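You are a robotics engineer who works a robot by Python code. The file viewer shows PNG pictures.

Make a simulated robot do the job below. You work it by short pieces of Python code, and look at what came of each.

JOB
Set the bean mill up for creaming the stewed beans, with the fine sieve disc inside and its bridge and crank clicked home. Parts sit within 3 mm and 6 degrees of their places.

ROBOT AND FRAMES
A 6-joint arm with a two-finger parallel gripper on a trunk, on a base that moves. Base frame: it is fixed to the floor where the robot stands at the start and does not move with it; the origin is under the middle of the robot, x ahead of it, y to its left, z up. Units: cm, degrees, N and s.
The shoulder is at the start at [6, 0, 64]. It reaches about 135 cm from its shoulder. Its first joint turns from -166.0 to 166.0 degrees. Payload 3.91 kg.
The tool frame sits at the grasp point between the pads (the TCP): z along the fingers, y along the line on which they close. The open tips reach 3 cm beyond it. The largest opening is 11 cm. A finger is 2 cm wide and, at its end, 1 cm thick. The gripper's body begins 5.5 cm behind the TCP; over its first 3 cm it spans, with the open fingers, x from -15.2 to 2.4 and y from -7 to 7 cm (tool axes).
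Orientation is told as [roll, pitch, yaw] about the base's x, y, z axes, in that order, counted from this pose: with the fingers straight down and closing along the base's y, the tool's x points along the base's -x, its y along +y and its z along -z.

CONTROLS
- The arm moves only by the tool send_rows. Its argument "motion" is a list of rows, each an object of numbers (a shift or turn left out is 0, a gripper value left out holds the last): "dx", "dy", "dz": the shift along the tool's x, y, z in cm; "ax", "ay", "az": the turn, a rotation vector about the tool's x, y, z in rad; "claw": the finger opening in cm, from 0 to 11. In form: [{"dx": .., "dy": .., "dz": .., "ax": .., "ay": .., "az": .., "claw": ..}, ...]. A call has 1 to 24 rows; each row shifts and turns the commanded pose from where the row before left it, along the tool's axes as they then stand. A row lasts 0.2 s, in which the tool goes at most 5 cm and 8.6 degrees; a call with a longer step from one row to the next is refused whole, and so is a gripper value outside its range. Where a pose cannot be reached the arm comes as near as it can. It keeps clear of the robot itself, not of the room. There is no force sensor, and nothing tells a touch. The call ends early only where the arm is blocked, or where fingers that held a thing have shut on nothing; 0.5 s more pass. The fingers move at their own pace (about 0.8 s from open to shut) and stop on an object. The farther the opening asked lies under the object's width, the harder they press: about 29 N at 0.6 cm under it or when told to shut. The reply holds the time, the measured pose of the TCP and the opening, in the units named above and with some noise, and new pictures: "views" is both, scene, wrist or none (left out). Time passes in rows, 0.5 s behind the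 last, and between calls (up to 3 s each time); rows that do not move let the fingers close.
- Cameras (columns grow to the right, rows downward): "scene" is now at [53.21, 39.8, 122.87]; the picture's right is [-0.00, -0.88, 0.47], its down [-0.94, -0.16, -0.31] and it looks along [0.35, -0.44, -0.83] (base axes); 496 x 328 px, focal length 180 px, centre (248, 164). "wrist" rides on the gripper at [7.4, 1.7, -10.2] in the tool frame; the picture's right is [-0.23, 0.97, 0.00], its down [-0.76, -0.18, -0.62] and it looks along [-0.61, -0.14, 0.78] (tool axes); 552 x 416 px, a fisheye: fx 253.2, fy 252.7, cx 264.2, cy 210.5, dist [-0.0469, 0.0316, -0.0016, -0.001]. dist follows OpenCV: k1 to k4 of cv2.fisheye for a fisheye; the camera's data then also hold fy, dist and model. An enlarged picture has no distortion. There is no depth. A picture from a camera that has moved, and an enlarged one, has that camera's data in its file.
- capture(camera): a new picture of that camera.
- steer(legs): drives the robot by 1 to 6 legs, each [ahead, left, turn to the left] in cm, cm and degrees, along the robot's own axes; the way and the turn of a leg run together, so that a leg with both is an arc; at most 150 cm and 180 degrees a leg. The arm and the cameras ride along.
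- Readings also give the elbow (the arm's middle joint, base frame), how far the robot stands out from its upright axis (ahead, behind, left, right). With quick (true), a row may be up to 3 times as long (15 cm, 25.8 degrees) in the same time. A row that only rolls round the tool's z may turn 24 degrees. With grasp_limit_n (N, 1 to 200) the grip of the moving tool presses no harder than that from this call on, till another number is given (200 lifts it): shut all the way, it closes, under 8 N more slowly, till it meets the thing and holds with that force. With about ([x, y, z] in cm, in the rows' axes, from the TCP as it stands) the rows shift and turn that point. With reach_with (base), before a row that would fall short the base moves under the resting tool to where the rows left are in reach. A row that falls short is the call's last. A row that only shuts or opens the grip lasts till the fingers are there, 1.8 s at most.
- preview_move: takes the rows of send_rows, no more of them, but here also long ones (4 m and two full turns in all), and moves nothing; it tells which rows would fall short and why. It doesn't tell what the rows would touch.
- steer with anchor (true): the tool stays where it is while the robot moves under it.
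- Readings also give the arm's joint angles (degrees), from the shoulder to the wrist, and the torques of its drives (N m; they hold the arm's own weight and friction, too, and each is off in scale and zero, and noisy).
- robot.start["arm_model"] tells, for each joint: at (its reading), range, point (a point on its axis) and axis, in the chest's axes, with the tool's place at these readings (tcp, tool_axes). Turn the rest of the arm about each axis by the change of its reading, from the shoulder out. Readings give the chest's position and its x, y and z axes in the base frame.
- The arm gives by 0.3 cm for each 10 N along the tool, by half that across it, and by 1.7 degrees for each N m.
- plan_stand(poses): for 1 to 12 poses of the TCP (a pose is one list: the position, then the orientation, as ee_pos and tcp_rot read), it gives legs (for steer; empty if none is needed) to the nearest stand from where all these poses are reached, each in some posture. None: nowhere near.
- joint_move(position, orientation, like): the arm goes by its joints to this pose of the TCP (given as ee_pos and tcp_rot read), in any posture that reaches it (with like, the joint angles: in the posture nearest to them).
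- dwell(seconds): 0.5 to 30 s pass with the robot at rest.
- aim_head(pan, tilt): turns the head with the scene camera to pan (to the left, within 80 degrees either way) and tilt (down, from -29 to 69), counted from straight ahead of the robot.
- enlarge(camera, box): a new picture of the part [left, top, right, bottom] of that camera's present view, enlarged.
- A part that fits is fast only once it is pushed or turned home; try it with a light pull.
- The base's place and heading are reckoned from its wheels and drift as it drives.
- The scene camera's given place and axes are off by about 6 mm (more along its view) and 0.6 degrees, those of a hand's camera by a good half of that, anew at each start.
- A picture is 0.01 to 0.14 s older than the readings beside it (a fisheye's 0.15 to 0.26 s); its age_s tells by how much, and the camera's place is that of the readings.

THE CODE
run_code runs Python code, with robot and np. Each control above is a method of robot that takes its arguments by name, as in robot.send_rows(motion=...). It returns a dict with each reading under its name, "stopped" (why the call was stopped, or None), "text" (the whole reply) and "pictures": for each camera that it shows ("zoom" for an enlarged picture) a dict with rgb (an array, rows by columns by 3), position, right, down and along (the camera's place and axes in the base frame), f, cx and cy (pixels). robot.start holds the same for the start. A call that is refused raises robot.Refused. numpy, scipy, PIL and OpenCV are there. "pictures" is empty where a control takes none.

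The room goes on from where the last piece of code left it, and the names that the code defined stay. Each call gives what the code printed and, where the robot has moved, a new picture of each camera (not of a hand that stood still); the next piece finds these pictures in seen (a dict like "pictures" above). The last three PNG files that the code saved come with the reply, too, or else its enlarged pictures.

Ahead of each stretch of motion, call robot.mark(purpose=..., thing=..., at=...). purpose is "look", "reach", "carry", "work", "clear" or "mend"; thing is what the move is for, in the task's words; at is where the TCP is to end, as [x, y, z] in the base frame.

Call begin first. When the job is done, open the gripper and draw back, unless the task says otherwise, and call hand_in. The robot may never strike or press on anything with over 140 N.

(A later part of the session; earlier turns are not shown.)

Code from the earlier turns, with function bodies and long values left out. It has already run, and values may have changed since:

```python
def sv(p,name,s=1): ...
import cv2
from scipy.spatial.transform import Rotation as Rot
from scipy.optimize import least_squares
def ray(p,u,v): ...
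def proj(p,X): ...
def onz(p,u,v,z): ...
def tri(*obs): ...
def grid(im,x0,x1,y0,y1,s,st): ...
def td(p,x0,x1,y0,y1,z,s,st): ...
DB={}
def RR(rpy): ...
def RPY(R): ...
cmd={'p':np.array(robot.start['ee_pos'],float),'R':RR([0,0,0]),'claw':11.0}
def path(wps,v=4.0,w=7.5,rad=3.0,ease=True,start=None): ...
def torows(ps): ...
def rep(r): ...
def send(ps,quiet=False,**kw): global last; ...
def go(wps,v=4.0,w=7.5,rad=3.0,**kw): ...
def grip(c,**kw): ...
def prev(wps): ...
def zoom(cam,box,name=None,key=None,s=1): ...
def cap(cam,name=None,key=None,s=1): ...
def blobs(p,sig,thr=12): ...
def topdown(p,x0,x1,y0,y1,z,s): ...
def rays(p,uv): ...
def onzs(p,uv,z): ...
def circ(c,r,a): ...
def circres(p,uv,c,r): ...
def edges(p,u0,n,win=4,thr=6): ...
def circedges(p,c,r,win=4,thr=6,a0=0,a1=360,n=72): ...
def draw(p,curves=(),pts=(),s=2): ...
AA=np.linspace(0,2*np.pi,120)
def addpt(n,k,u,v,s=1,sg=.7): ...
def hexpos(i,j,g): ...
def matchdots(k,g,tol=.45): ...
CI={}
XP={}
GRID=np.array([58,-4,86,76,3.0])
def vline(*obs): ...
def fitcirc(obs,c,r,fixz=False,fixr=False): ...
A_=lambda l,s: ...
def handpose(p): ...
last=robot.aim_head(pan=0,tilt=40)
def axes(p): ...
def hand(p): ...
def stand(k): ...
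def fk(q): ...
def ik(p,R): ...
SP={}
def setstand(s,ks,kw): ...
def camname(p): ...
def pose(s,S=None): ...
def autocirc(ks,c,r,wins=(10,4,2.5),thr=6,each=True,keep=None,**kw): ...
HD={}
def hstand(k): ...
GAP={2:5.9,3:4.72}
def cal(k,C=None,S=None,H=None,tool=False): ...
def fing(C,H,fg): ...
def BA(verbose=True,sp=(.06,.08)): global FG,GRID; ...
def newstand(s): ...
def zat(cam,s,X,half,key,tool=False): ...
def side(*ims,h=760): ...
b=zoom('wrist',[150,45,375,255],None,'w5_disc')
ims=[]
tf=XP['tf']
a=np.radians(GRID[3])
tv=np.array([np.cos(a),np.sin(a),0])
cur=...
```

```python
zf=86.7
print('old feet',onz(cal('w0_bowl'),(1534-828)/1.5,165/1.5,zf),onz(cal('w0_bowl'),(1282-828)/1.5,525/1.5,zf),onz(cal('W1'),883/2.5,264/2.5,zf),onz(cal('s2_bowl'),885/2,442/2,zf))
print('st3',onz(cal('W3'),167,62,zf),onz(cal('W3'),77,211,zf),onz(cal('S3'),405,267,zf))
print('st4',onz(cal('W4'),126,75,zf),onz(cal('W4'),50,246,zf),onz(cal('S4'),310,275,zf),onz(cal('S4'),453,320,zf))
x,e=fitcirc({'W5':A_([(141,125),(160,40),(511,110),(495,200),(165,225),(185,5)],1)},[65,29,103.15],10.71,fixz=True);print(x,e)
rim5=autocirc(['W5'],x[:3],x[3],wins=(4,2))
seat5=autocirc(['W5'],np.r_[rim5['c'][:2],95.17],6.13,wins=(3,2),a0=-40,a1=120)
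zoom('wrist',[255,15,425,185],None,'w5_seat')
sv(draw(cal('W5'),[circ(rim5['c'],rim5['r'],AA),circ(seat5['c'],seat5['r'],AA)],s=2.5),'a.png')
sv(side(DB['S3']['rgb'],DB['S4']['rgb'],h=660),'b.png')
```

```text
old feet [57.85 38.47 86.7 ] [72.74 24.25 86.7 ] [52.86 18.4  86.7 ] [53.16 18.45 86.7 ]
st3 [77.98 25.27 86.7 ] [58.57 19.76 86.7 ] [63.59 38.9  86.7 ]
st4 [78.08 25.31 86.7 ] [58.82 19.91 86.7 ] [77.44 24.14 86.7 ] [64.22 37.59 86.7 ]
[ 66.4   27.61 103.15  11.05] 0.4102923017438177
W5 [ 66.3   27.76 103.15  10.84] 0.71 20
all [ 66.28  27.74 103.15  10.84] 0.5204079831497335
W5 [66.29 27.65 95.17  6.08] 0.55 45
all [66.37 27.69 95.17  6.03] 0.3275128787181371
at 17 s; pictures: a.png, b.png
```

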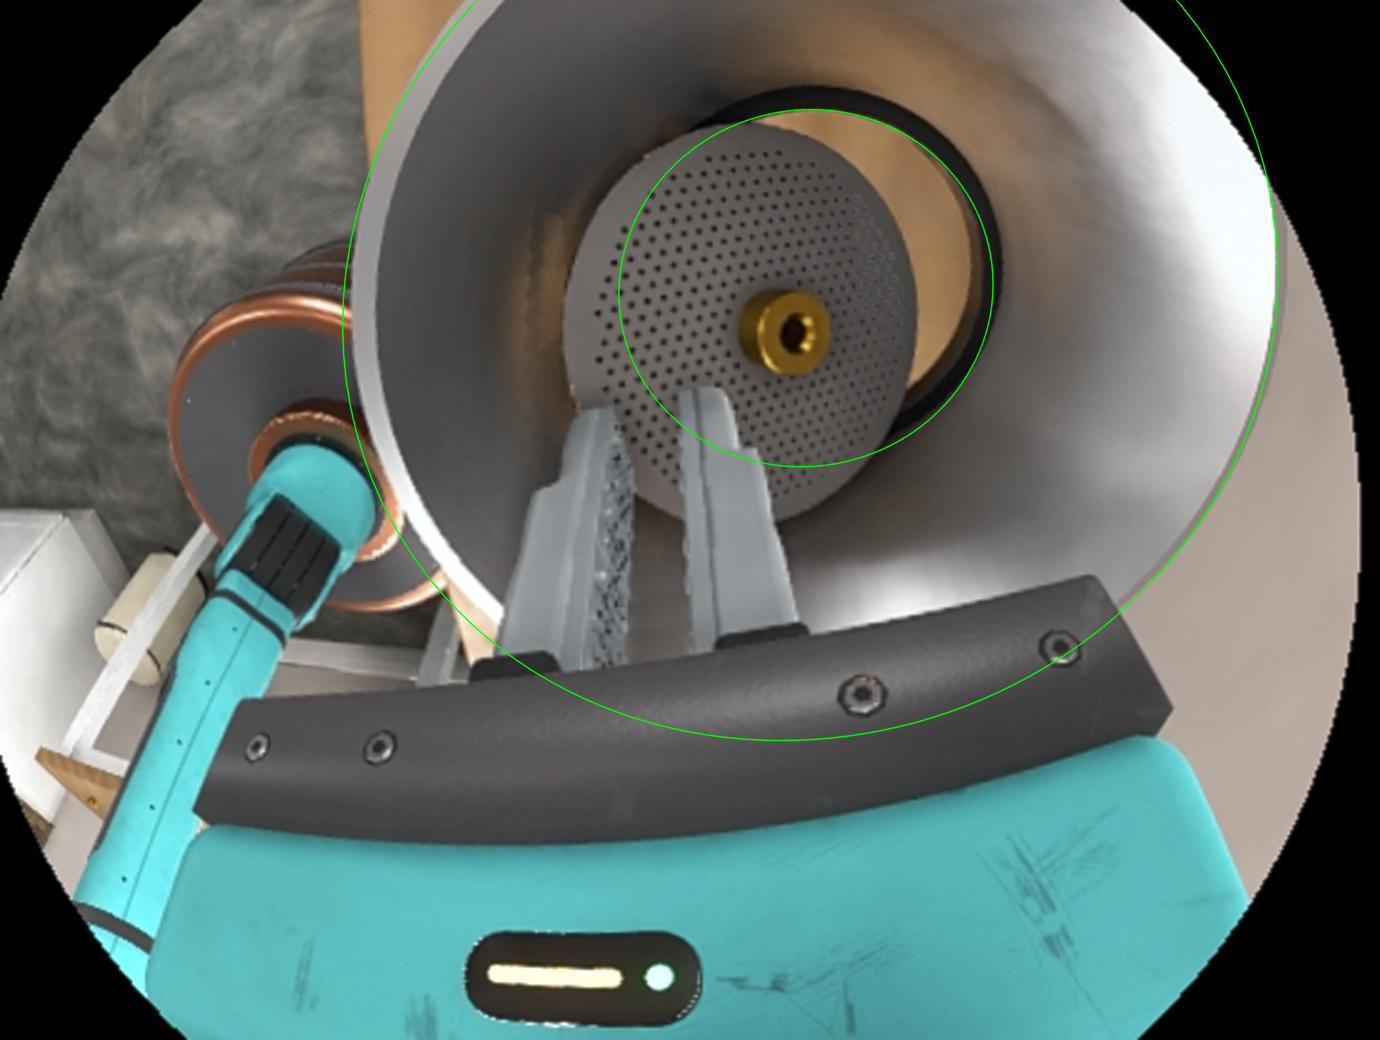

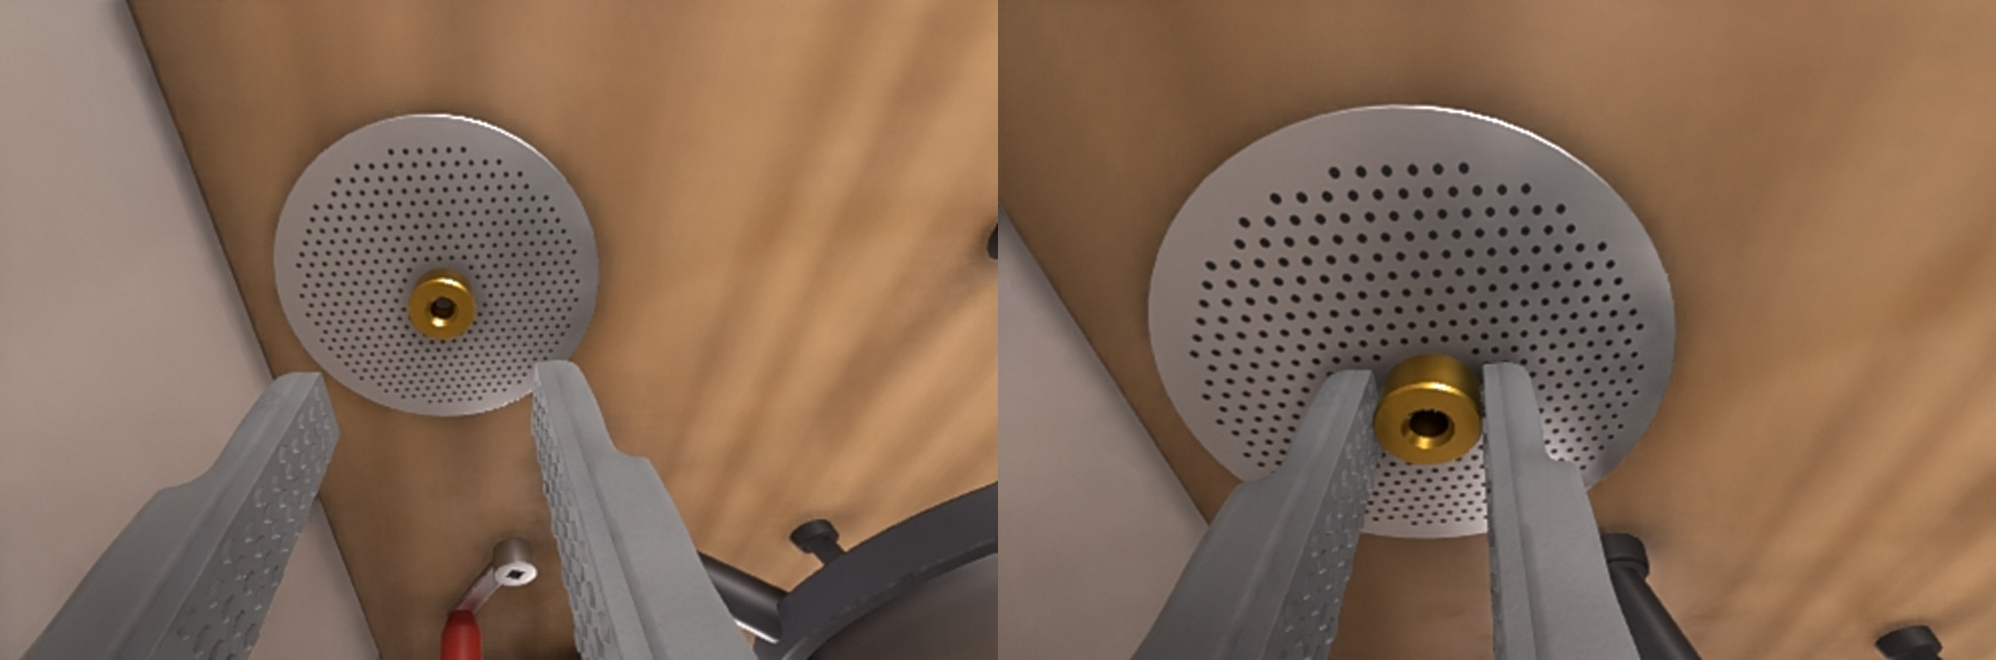

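```python
def basis(n):
    n=n/np.linalg.norm(n);a=np.cross([0,1,0],n);a/=np.linalg.norm(a);return a,np.cross(n,a),n
def circ3(c,n,r,a):
    e1,e2,_=basis(n);return c+r*(np.outer(np.cos(a),e1)+np.outer(np.sin(a),e2))
def circres3(p,uv,c,n,r):
    e1,e2,n=basis(n);d=rays(p,uv);X=p['position']+d*(((c-p['position'])@n)/(d@n))[:,None]-c;a=np.arctan2(X@e2,X@e1)
    u0=proj(p,circ3(c,n,r,a));t=proj(p,circ3(c,n,r,a+.001))-u0;t/=np.linalg.norm(t,axis=1)[:,None]
    e=uv-u0;return e[:,0]*t[:,1]-e[:,1]*t[:,0]
def circedges3(p,c,n,r,win=3,thr=6,a0=0,a1=360,N=60):
    a=np.radians(np.linspace(a0,a1,N,endpoint=False));u0=proj(p,circ3(c,n,r,a));t=proj(p,circ3(c,n,r,a+.001))-u0;t/=np.linalg.norm(t,axis=1)[:,None]
    return edges(p,u0,np.c_[t[:,1],-t[:,0]],win,thr)
ss=760/328;sw=760/552
wp=lambda l:(np.array(l,float)-[1149,0])/sw
O={('disc','s5_disc'):A_([(126,280),(160,180),(290,136),(450,190),(600,320),(654,460),(530,613),(300,535),(190,425)],ss),
('disc','w5_disc'):wp([(1432,360),(1500,190),(1660,103),(1790,170),(1833,310),(1790,490),(1680,585),(1560,585)]),
('hole','s5_disc'):A_([(327,458),(345,445),(381,472),(365,485),(338,475)],ss),
('hole','w5_disc'):wp([(1660,390),(1682,364),(1704,387),(1682,412)]),
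('seat','s5_disc'):A_([(52,330),(100,215),(150,178),(100,455),(200,555),(350,611)],ss),
('seat','w5_disc'):wp([(1765,21),(1650,52),(1870,50),(1800,492),(1880,435)]),
('seat','W5'):A_([(1001,270)],2.5),
('rim','s5_disc'):A_([(800,12),(939,265),(989,520),(945,755)],ss),
('rim','w5_disc'):wp([(1161,270),(1190,50),(1200,490),(1350,710)]),
('rim','W5'):A_([(1287,260),(1240,470),(1130,605)],2.5)}
def f(x):
    H={5:x[7:9]};n=np.array([x[3],x[4],1]);n/=np.linalg.norm(n);R=[(x[7:9]-HD[3])/.5]
    for (w,k),uv in O.items():
        p=cal(k,H=H)
        if w=='disc': R.append(circres3(p,uv,x[:3],n,6.04))
        if w=='hole': R.append(circres3(p,uv,x[:3]+1.22*n,n,.59))
        if w=='seat': R.append(circres(p,uv,np.r_[x[5:7],x[9]],6.13))
        if w=='rim': R.append(circres(p,uv,np.r_[x[5:7],x[9]+7.98],10.71))
    return np.concatenate(R)
s=least_squares(f,[65,27,97,.6,0,66.5,28,0,0,95.17],loss='soft_l1');x=s.x;print(x,np.abs(s.fun).mean(),np.abs(s.fun).max())
n=np.array([x[3],x[4],1]);n/=np.linalg.norm(n);HD[5]=x[7:9];dc=x[:3];dn=n;BC=np.r_[x[5:7],x[9]]
print('tilt',np.degrees(np.arccos(n[2])),'dir',np.degrees(np.arctan2(n[1],n[0])),'mill shift',BC[:2]-CI['seat']['c'][:2],np.linalg.norm(BC[:2]-CI['seat']['c'][:2]))
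C=circ3(dc-0.2*n,n,6.03,np.linspace(0,2*np.pi,24,endpoint=False));print(np.c_[np.linalg.norm(C[:,:2]-BC[:2],axis=1),C[:,2]-BC[2]].T)
cur=[circ3(dc,n,6.04,AA),circ3(dc+1.17*n,n,1.2,AA),circ(BC,6.13,AA),circ(BC+[0,0,7.98],10.71,AA),circ(BC+[0,0,7.98],10.1,AA)]
sv(side(draw(cal('s5_disc'),cur),draw(cal('w5_disc'),cur)),'a.png')
```

```text
[64.79 27.62 96.48  0.42  0.19 66.53 28.28  0.1   0.26 95.22] 2.843950696665724 12.495921463463986
tilt 24.79238707975433 dir 23.86037082144027 mill shift [5.22 1.18] 5.351317063465952
[[ 3.8   3.55  3.61  3.96  4.5   5.11  5.7   6.23  6.65  6.98  7.2   7.33  7.4   7.42  7.4   7.33  7.22  7.04  6.78  6.43  5.98  5.44  4.86  4.28]
 [-1.26 -1.43 -1.42 -1.24 -0.91 -0.44  0.14  0.78  1.44  2.07  2.64  3.1   3.43  3.59  3.59  3.41  3.07  2.6   2.02  1.38  0.72  0.09 -0.48 -0.94]]
at 17 s; pictures: a.png
```

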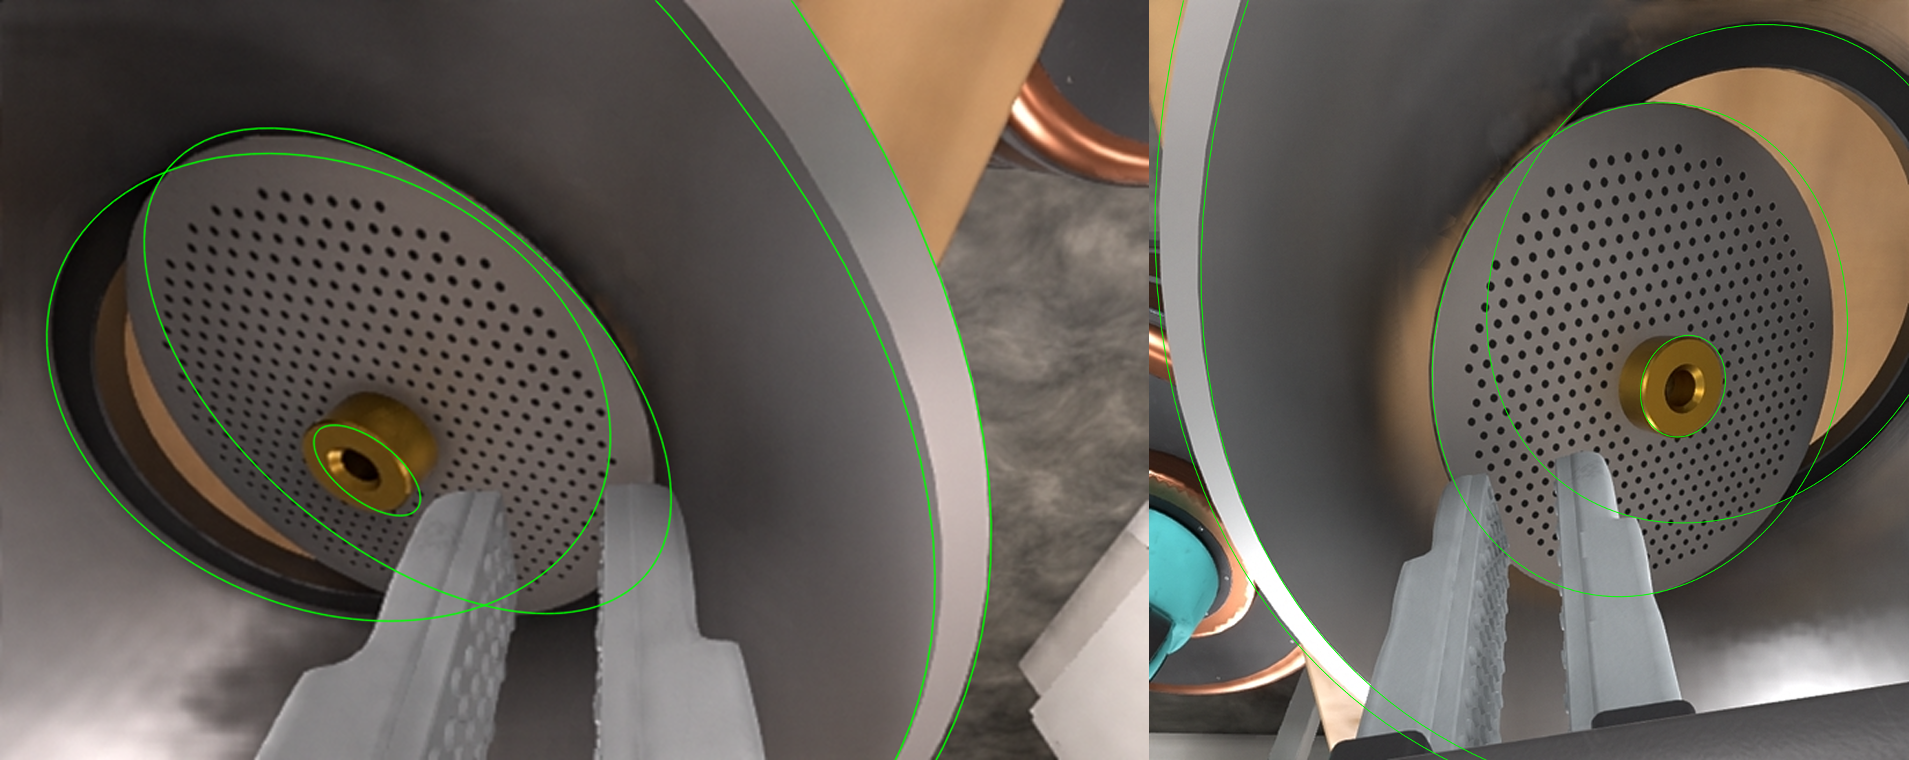

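```python
newstand(6)
a=zoom('scene',[40,30,400,268],None,'s6_disc');b=zoom('wrist',[200,15,430,235],None,'w6_disc')
sv(side(a['rgb'],b['rgb']),'a.png')
```

```text
stand 6 [ 61.23  27.28 103.71] [  0.11  -0.09 -89.97] off cmd [ 0.02  0.04 -0.07]
at 17 s; pictures: a.png
```

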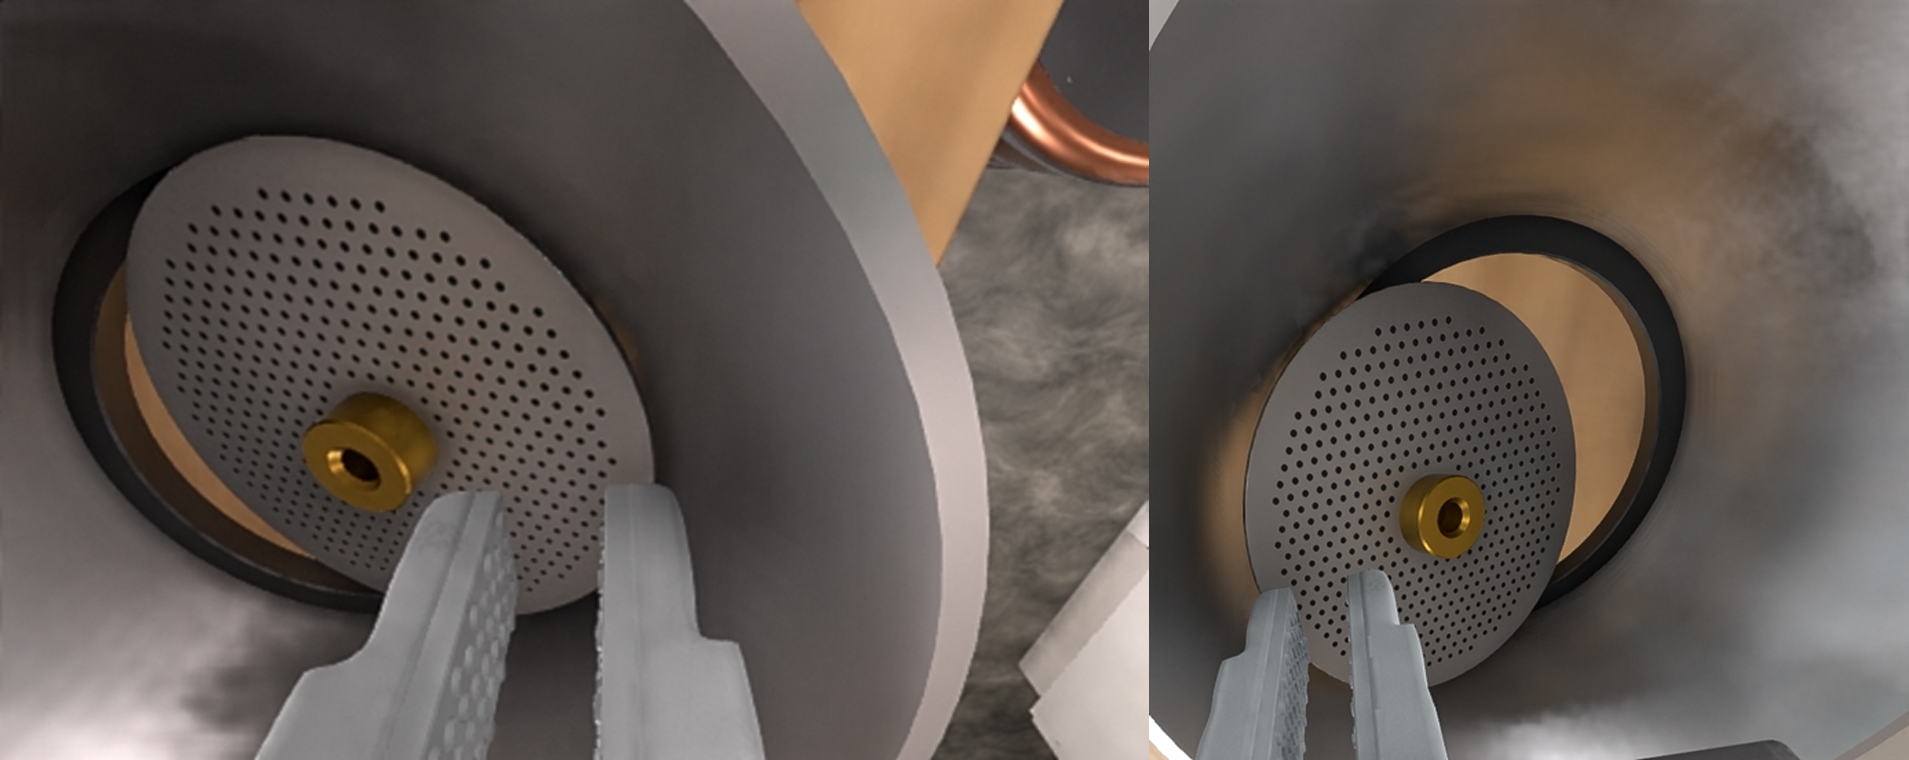

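```python
robot.mark(purpose='mend',thing='fine sieve disc',at=[66.5,28.3,104])
go([([64,27.8,104],[0,0,-90],2.5),([66.5,28.3,104],[0,0,-90],4.4)],v=2.5)
newstand(7)
a=zoom('scene',[60,20,380,232],None,'s7_disc');b=zoom('wrist',[165,40,365,230],None,'w7_disc')
sv(side(a['rgb'],b['rgb']),'a.png')
```

```text
t 18.0 ee [66.51, 28.24, 103.97] rot [-0.3, -0.2, -90.0] gap 4.46 | cmd [ 66.5  28.3 104. ] [  0.   0. -90.] | stopped None
   q [-25.1, 6.8, 0.0, 85.6, -0.2, 87.8, 115.1] tau [-0.38, -32.89, -3.07, -23.38, 0.1, 0.05, -0.35]
stand 7 [ 66.56  28.32 103.87] [ -0.1   -0.24 -89.96] off cmd [ 0.06  0.02 -0.13]
at 18 s; pictures: scene, wrist, a.png
```

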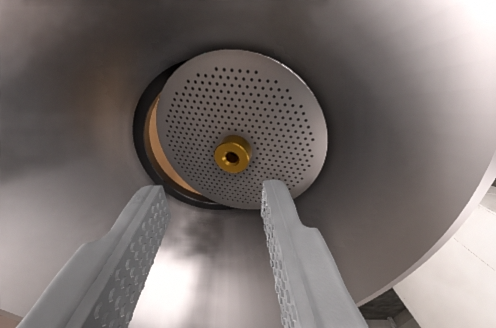

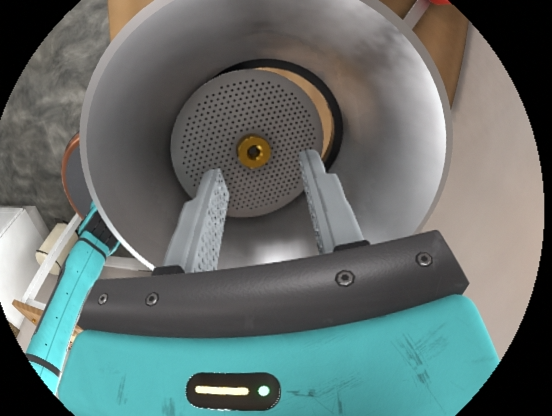

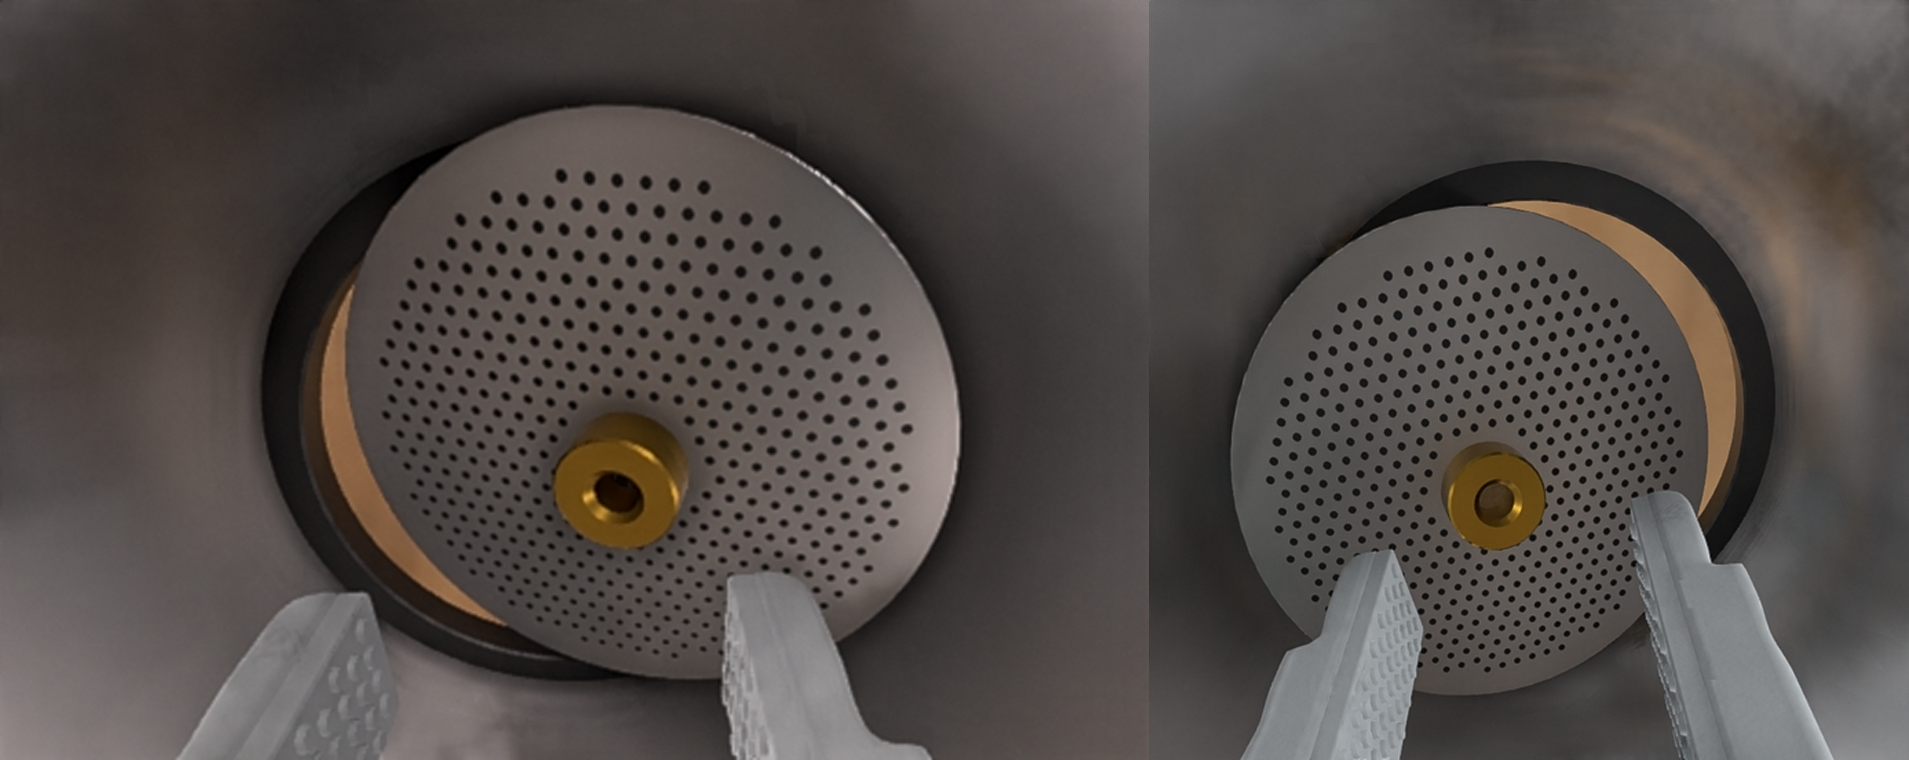

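```python
O={('disc','s7_disc'):A_([(346,340),(410,185),(610,105),(800,160),(960,430),(900,597),(700,679),(500,623),(400,515)],ss),
('disc','w7_disc'):wp([(1231,455),(1290,292),(1470,206),(1630,270),(1708,440),(1600,648),(1460,695),(1280,600)]),
('hole','s7_disc'):A_([(584,497),(613,471),(644,498),(615,524)],ss),
('hole','w7_disc'):wp([(1474,502),(1498,478),(1523,502),(1498,527)]),
('seat','s7_disc'):A_([(262,385),(320,230),(430,152),(310,545),(450,655),(570,680)],ss),
('seat','w7_disc'):wp([(1535,160),(1420,188),(1700,230),(1775,400),(1735,530)]),
('rim','W7'):A_([(80,145),(453,140),(125,24),(400,22),(435,215)],1)}
def fitdisc(O,s_,x0):
    def f(x):
        H={s_:x[7:9]};n=np.array([x[3],x[4],1]);n/=np.linalg.norm(n);R=[(x[7:9])/.5]
        for (w,k),uv in O.items():
            if len(uv)==0: continue
            p=cal(k,H=H)
            if w=='disc': R.append(circres3(p,uv,x[:3],n,6.04))
            if w=='hole': R.append(circres3(p,uv,x[:3]+1.22*n,n,.59))
            if w=='seat': R.append(circres(p,uv,np.r_[x[5:7],x[9]],6.13))
            if w=='rim': R.append(circres(p,uv,np.r_[x[5:7],x[9]+7.98],10.71))
        return np.concatenate(R)
    s=least_squares(f,x0,loss='soft_l1');x=s.x;print(x,np.abs(s.fun).mean(),np.abs(s.fun).max())
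    n=np.array([x[3],x[4],1]);n/=np.linalg.norm(n);HD[s_]=x[7:9]
    print('tilt',np.degrees(np.arccos(n[2])),'dir',np.degrees(np.arctan2(n[1],n[0])))
    return x,x[:3],n,np.r_[x[5:7],x[9]]
x,dc,dn,BC=fitdisc(O,7,[65,27,97,.3,0,66.5,28,0,0,95.17])
O['rim','W7']=circedges(cal('W7'),BC+[0,0,7.98],10.71,2,a0=-40,a1=215)
O['rim','S7']=circedges(cal('S7'),BC+[0,0,7.98],10.71,2,a0=125,a1=185)
x,dc,dn,BC=fitdisc(O,7,x)
print('mill shift',BC[:2]-CI['seat']['c'][:2],np.linalg.norm(BC[:2]-CI['seat']['c'][:2]))
C=circ3(dc-0.2*dn,dn,6.03,np.linspace(0,2*np.pi,24,endpoint=False));print(np.c_[np.linalg.norm(C[:,:2]-BC[:2],axis=1),C[:,2]-BC[2]].T)
cur=[circ3(dc,dn,6.04,AA),circ3(dc+1.17*dn,dn,1.2,AA),circ(BC,6.13,AA),circ(BC+[0,0,7.98],10.71,AA),circ(BC+[0,0,7.98],10.2,AA)]
sv(side(draw(cal('s7_disc'),cur),draw(cal('w7_disc'),cur)),'a.png')
sv(draw(cal('W7'),cur,s=2.5),'b.png')
```

```text
[65.58 27.94 96.07  0.29  0.09 66.78 28.31 -0.62 -0.12 95.16] 0.8443385062259429 3.055041163968806
tilt 17.056072451590953 dir 16.162285940889472
[65.58 27.94 96.07  0.29  0.09 66.8  28.31 -0.62 -0.1  95.12] 0.37375315642803325 2.9308275976513
tilt 17.034200708266702 dir 16.257641221499053
mill shift [5.49 1.21] 5.617940520249945
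[[ 4.53  4.43  4.5   4.72  5.05  5.42  5.8   6.15  6.45  6.69  6.87  7.    7.07  7.1   7.08  7.02  6.9   6.73  6.5   6.2   5.85  5.47  5.09  4.76]
 [-0.95 -1.01 -0.96 -0.78 -0.51 -0.14  0.28  0.74  1.2   1.62  1.99  2.28  2.46  2.52  2.47  2.29  2.02  1.65  1.23  0.77  0.32 -0.11 -0.48 -0.77]]
at 18 s; pictures: a.png, b.png
```

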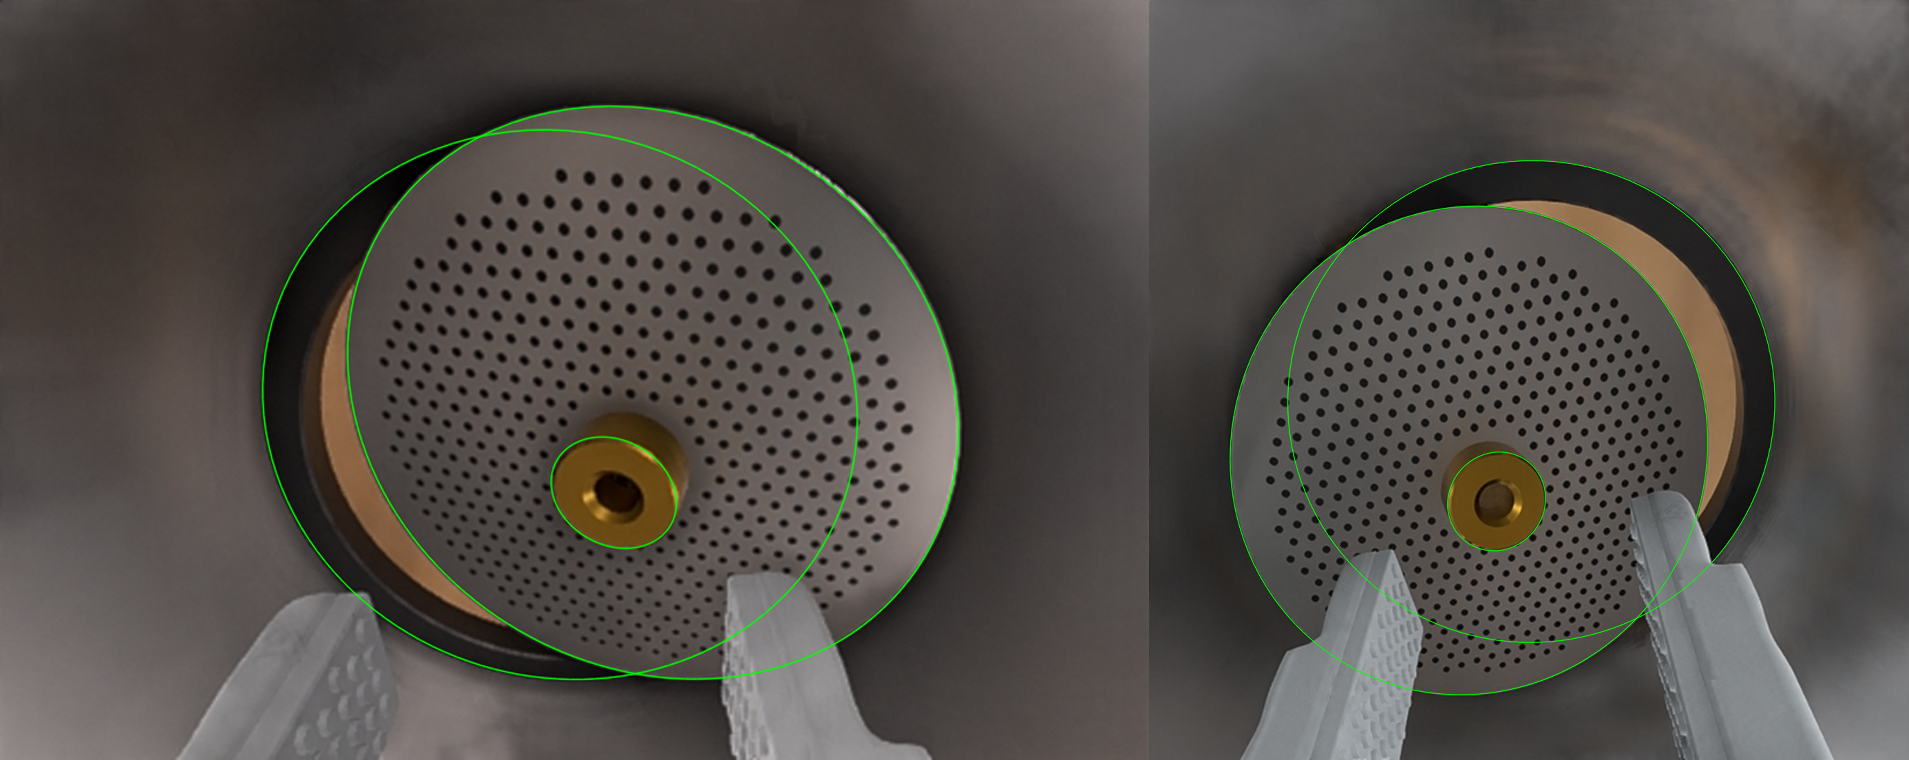

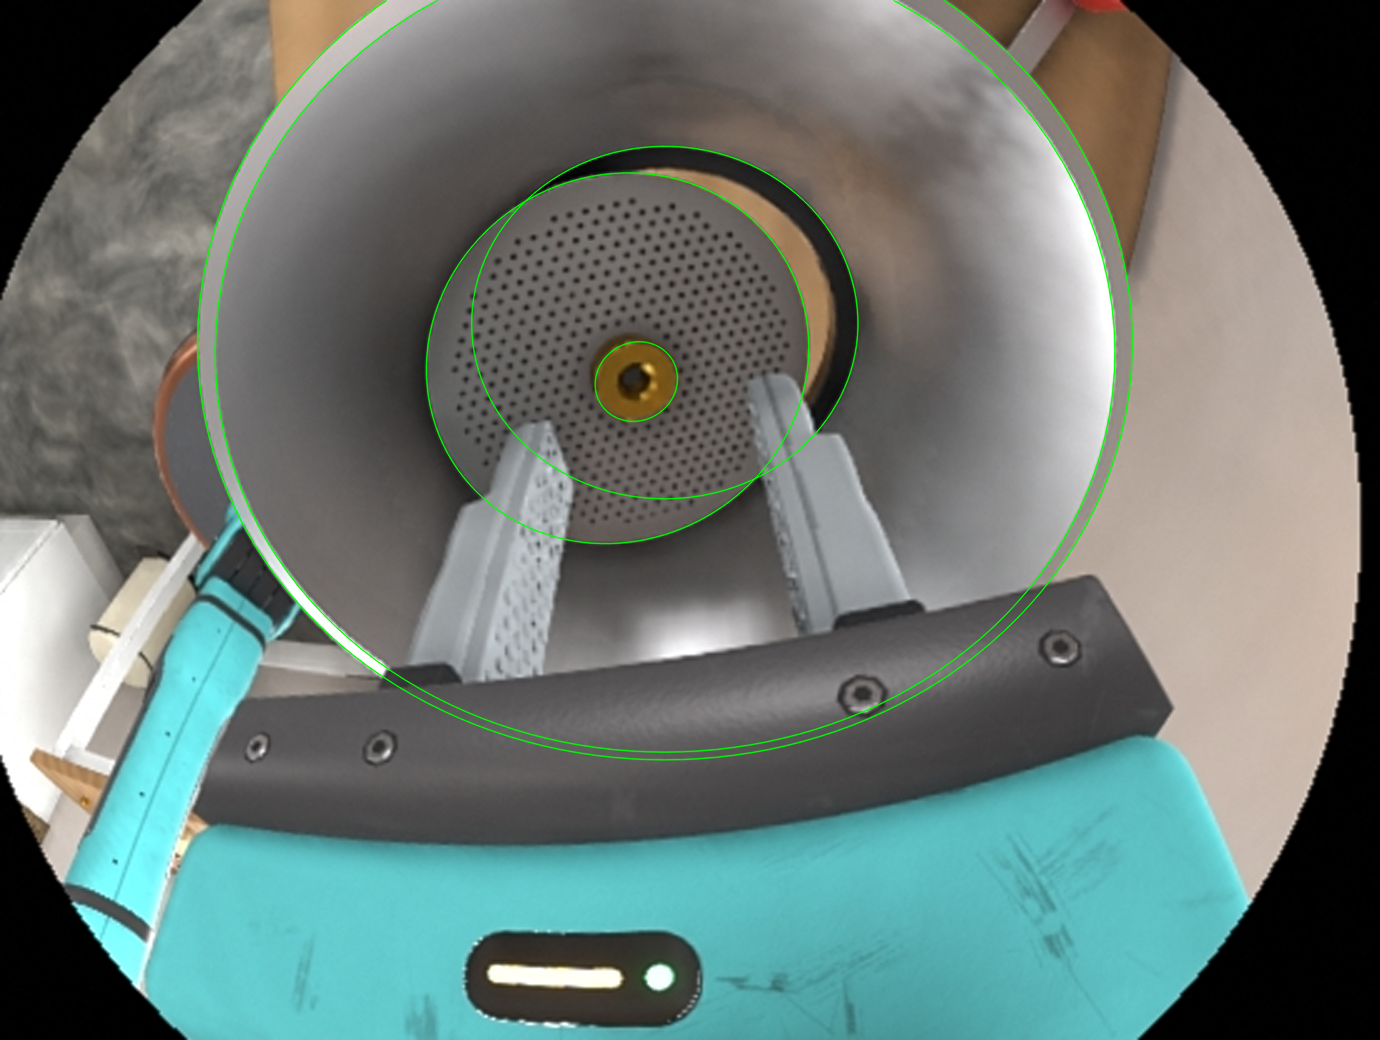

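```python
ax=np.cross([0,0,1],dn);Qt=Rot.from_rotvec(ax/np.linalg.norm(ax)*np.arccos(dn[2])).as_matrix();Rg=Qt@RR([0,0,-90]);pg=dc+3.17*dn
print(pg,RPY(Rg))
HP=np.array([[x_,y_,-5.4] for x_ in(-2,2) for y_ in(-5.9,5.9)]+[[-7,y_,-2.9] for y_ in(-4.4,2.9)]+[[-9,y_,-6.5] for y_ in(-4.4,2.9)])
def bowlclear(p,R):
    X=p+HP@R.T;r=np.linalg.norm(X[:,:2]-BC[:2],axis=1);z=X[:,2]-BC[2];return np.c_[6.1+(z-.6)*4.1/7.4-r,z]
print(bowlclear(pg,Rg).T);print(bowlclear(BC+[0,0,3.35],RR([0,0,-90])).T)
robot.mark(purpose='mend',thing='fine sieve disc',at=pg.tolist())
go([(pg+2.6*dn,Rg,4.0),(pg,Rg,4.0)],v=1.8,w=6,rad=1)
newstand(8)
a=zat('scene',8,[0,0,2.5],80,'hub',True);b=zat('wrist',8,[0,0,2.5],55,'hub',True)
cur=[circ3(dc,dn,1.2,AA),circ3(dc+1.17*dn,dn,1.2,AA)]
sv(side(draw(cal('s8_hub'),cur),draw(cal('w8_hub'),cur)),'a.png')
```

```text
[66.47 28.2  99.1 ] [-16.39  -4.7  -89.32]
[[ 7.12  2.91  6.57  2.63  2.8   1.72  3.62  1.74]
 [10.96  7.65 10.64  7.32  8.56  6.51 12.17 10.12]]
[[4.39 4.39 4.39 4.39 0.96 1.65 1.21 1.77]
 [8.75 8.75 8.75 8.75 6.25 6.25 9.85 9.85]]
t 19.9 ee [66.52, 28.14, 99.26] rot [-16.5, -4.9, -89.2] gap 4.12 | cmd [66.47 28.2  99.1 ] [-16.39  -4.7  -89.32] | stopped None
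   q [-24.3, 12.5, 0.0, 84.2, 2.2, 100.1, 114.4] tau [-0.54, -38.58, -3.39, -22.87, 0.14, 0.52, -0.39]
stand 8 [66.47 28.16 99.12] [-16.39  -4.87 -89.27] off cmd [ 0.   -0.04  0.02]
at 20 s; pictures: scene, wrist, a.png
```

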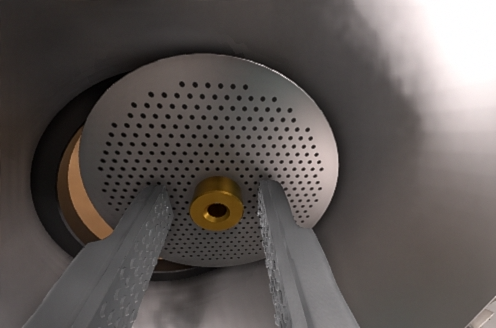

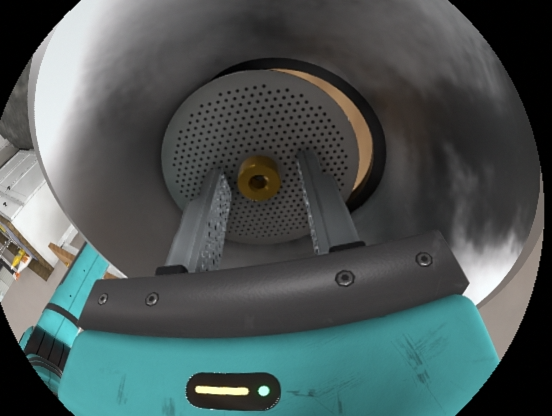

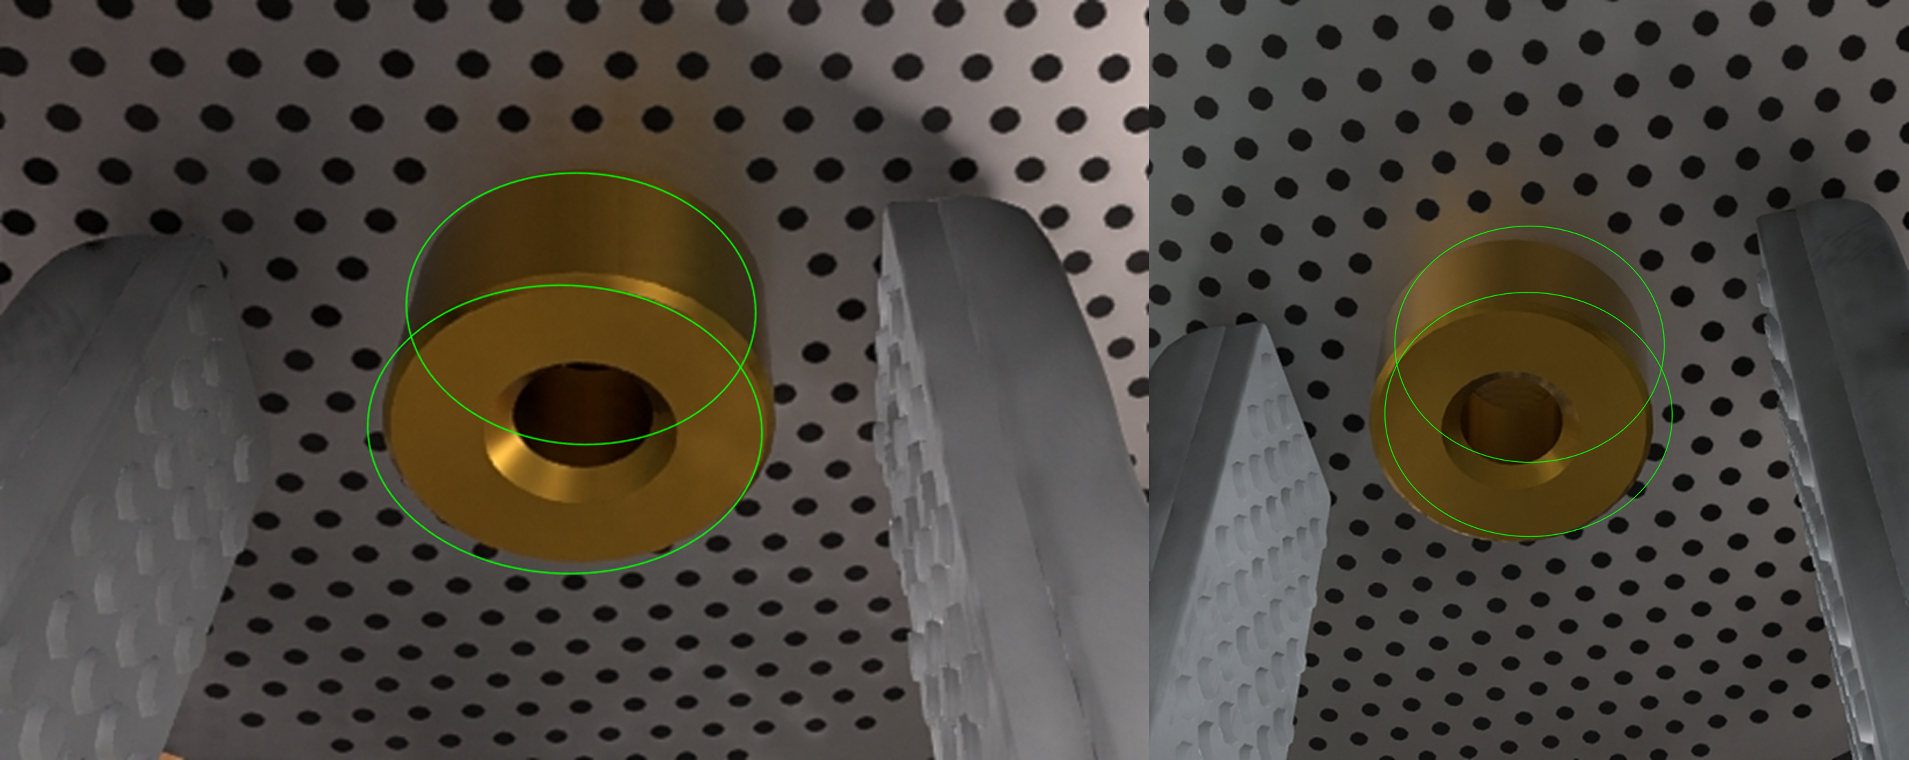

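```python
grip(1.6)
robot.mark(purpose='mend',thing='fine sieve disc',at=[66.75,28.25,100.3])
go([(pg+[0.1,0.03,0.9],Rot.from_rotvec(ax/np.linalg.norm(ax)*np.radians(14)).as_matrix()@RR([0,0,-90])),([66.75,28.25,100.3],[0,0,-90])],v=1.2,w=5,rad=.6)
newstand(9)
a=zoom('scene',[40,35,400,273],None,'s9_disc');b=zoom('wrist',[150,50,375,255],None,'w9_disc')
zat('scene',9,[0,0,2.2],60,'hub',True);zat('wrist',9,[0,0,2.2],40,'hub',True)
def autodisc(s,c,n,BC,wins=(8,4,2.5),rimarc=(-30,200)):
    x=np.r_[c,n[0]/n[2],n[1]/n[2],BC[:2],HD[s],BC[2]]
    for w in wins:
        O={}
        for cm,(a0,a1) in(('s',(-190,10)),('w',(-10,190))):
            O['disc','%s%d_disc'%(cm,s)]=circedges3(cal('%s%d_disc'%(cm,s)),c,n,6.04,w,4,a0,a1)
            O['hole','%s%d_hub'%(cm,s)]=circedges3(cal('%s%d_hub'%(cm,s)),c+1.22*n,n,.59,w,3,N=30)
        O['rim','W%d'%s]=circedges(cal('W%d'%s),BC+[0,0,7.98],10.71,min(w,3),a0=rimarc[0],a1=rimarc[1])
        x,c,n,BC=fitdisc(O,s,x)
    return c,n,BC,O
e,R=pose(9)
c9,n9,B9,O=autodisc(9,e+R@[-.08,0,3.12],np.array([0,0,1.]),BC)
print('disc in tool',R.T@(c9-e))
cur=[circ3(c9,n9,6.04,AA),circ3(c9+1.17*n9,n9,1.2,AA),circ(B9,6.13,AA),circ(B9+[0,0,7.98],10.71,AA)]
sv(side(draw(cal('s9_disc'),cur,O['disc','s9_disc']),draw(cal('w9_disc'),cur,O['disc','w9_disc'])),'a.png')
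sv(draw(cal('W9'),cur,O['rim','W9'],s=2),'b.png')
```

```text
t 20.5 ee [66.48, 28.15, 99.27] rot [-16.5, -4.9, -89.2] gap 2.36 | cmd [66.47 28.2  99.1 ] [-16.39  -4.7  -89.32] | stopped None
   q [-24.3, 12.5, 0.0, 84.1, 2.2, 100.2, 114.4] tau [0.29, -36.48, -3.54, -21.83, 0.0, -0.05, -0.29]
t 22.2 ee [66.68, 28.17, 100.2] rot [-0.1, -0.2, -90.0] gap 2.34 | cmd [ 66.75  28.25 100.3 ] [  0.   0. -90.] | stopped None
   q [-25.0, 6.9, 0.0, 89.3, -0.1, 83.8, 115.0] tau [-0.53, -34.27, -3.53, -23.28, 0.12, 0.17, -0.48]
stand 9 [ 66.72  28.2  100.17] [  0.    -0.13 -89.99] off cmd [-0.03 -0.05 -0.13]
[66.73 28.2  97.03 -0.01 -0.01 66.81 28.21 -0.44 -0.04 95.12] 0.507197946858399 2.8593097051697445
tilt 0.9988272076748139 dir -134.5460629717159
[66.73 28.2  97.02 -0.01 -0.01 66.81 28.22 -0.43 -0.05 95.11] 0.516874963522521 3.068265976188189
tilt 0.9970306032767816 dir -132.7491833788065
[66.73 28.2  97.02 -0.01 -0.01 66.81 28.22 -0.43 -0.05 95.11] 0.49185830012608495 1.6236230314092568
tilt 1.0049056592987449 dir -133.00064289911538
disc in tool [0.01 0.01 3.15]
at 22 s; pictures: scene, wrist, a.png, b.png
```

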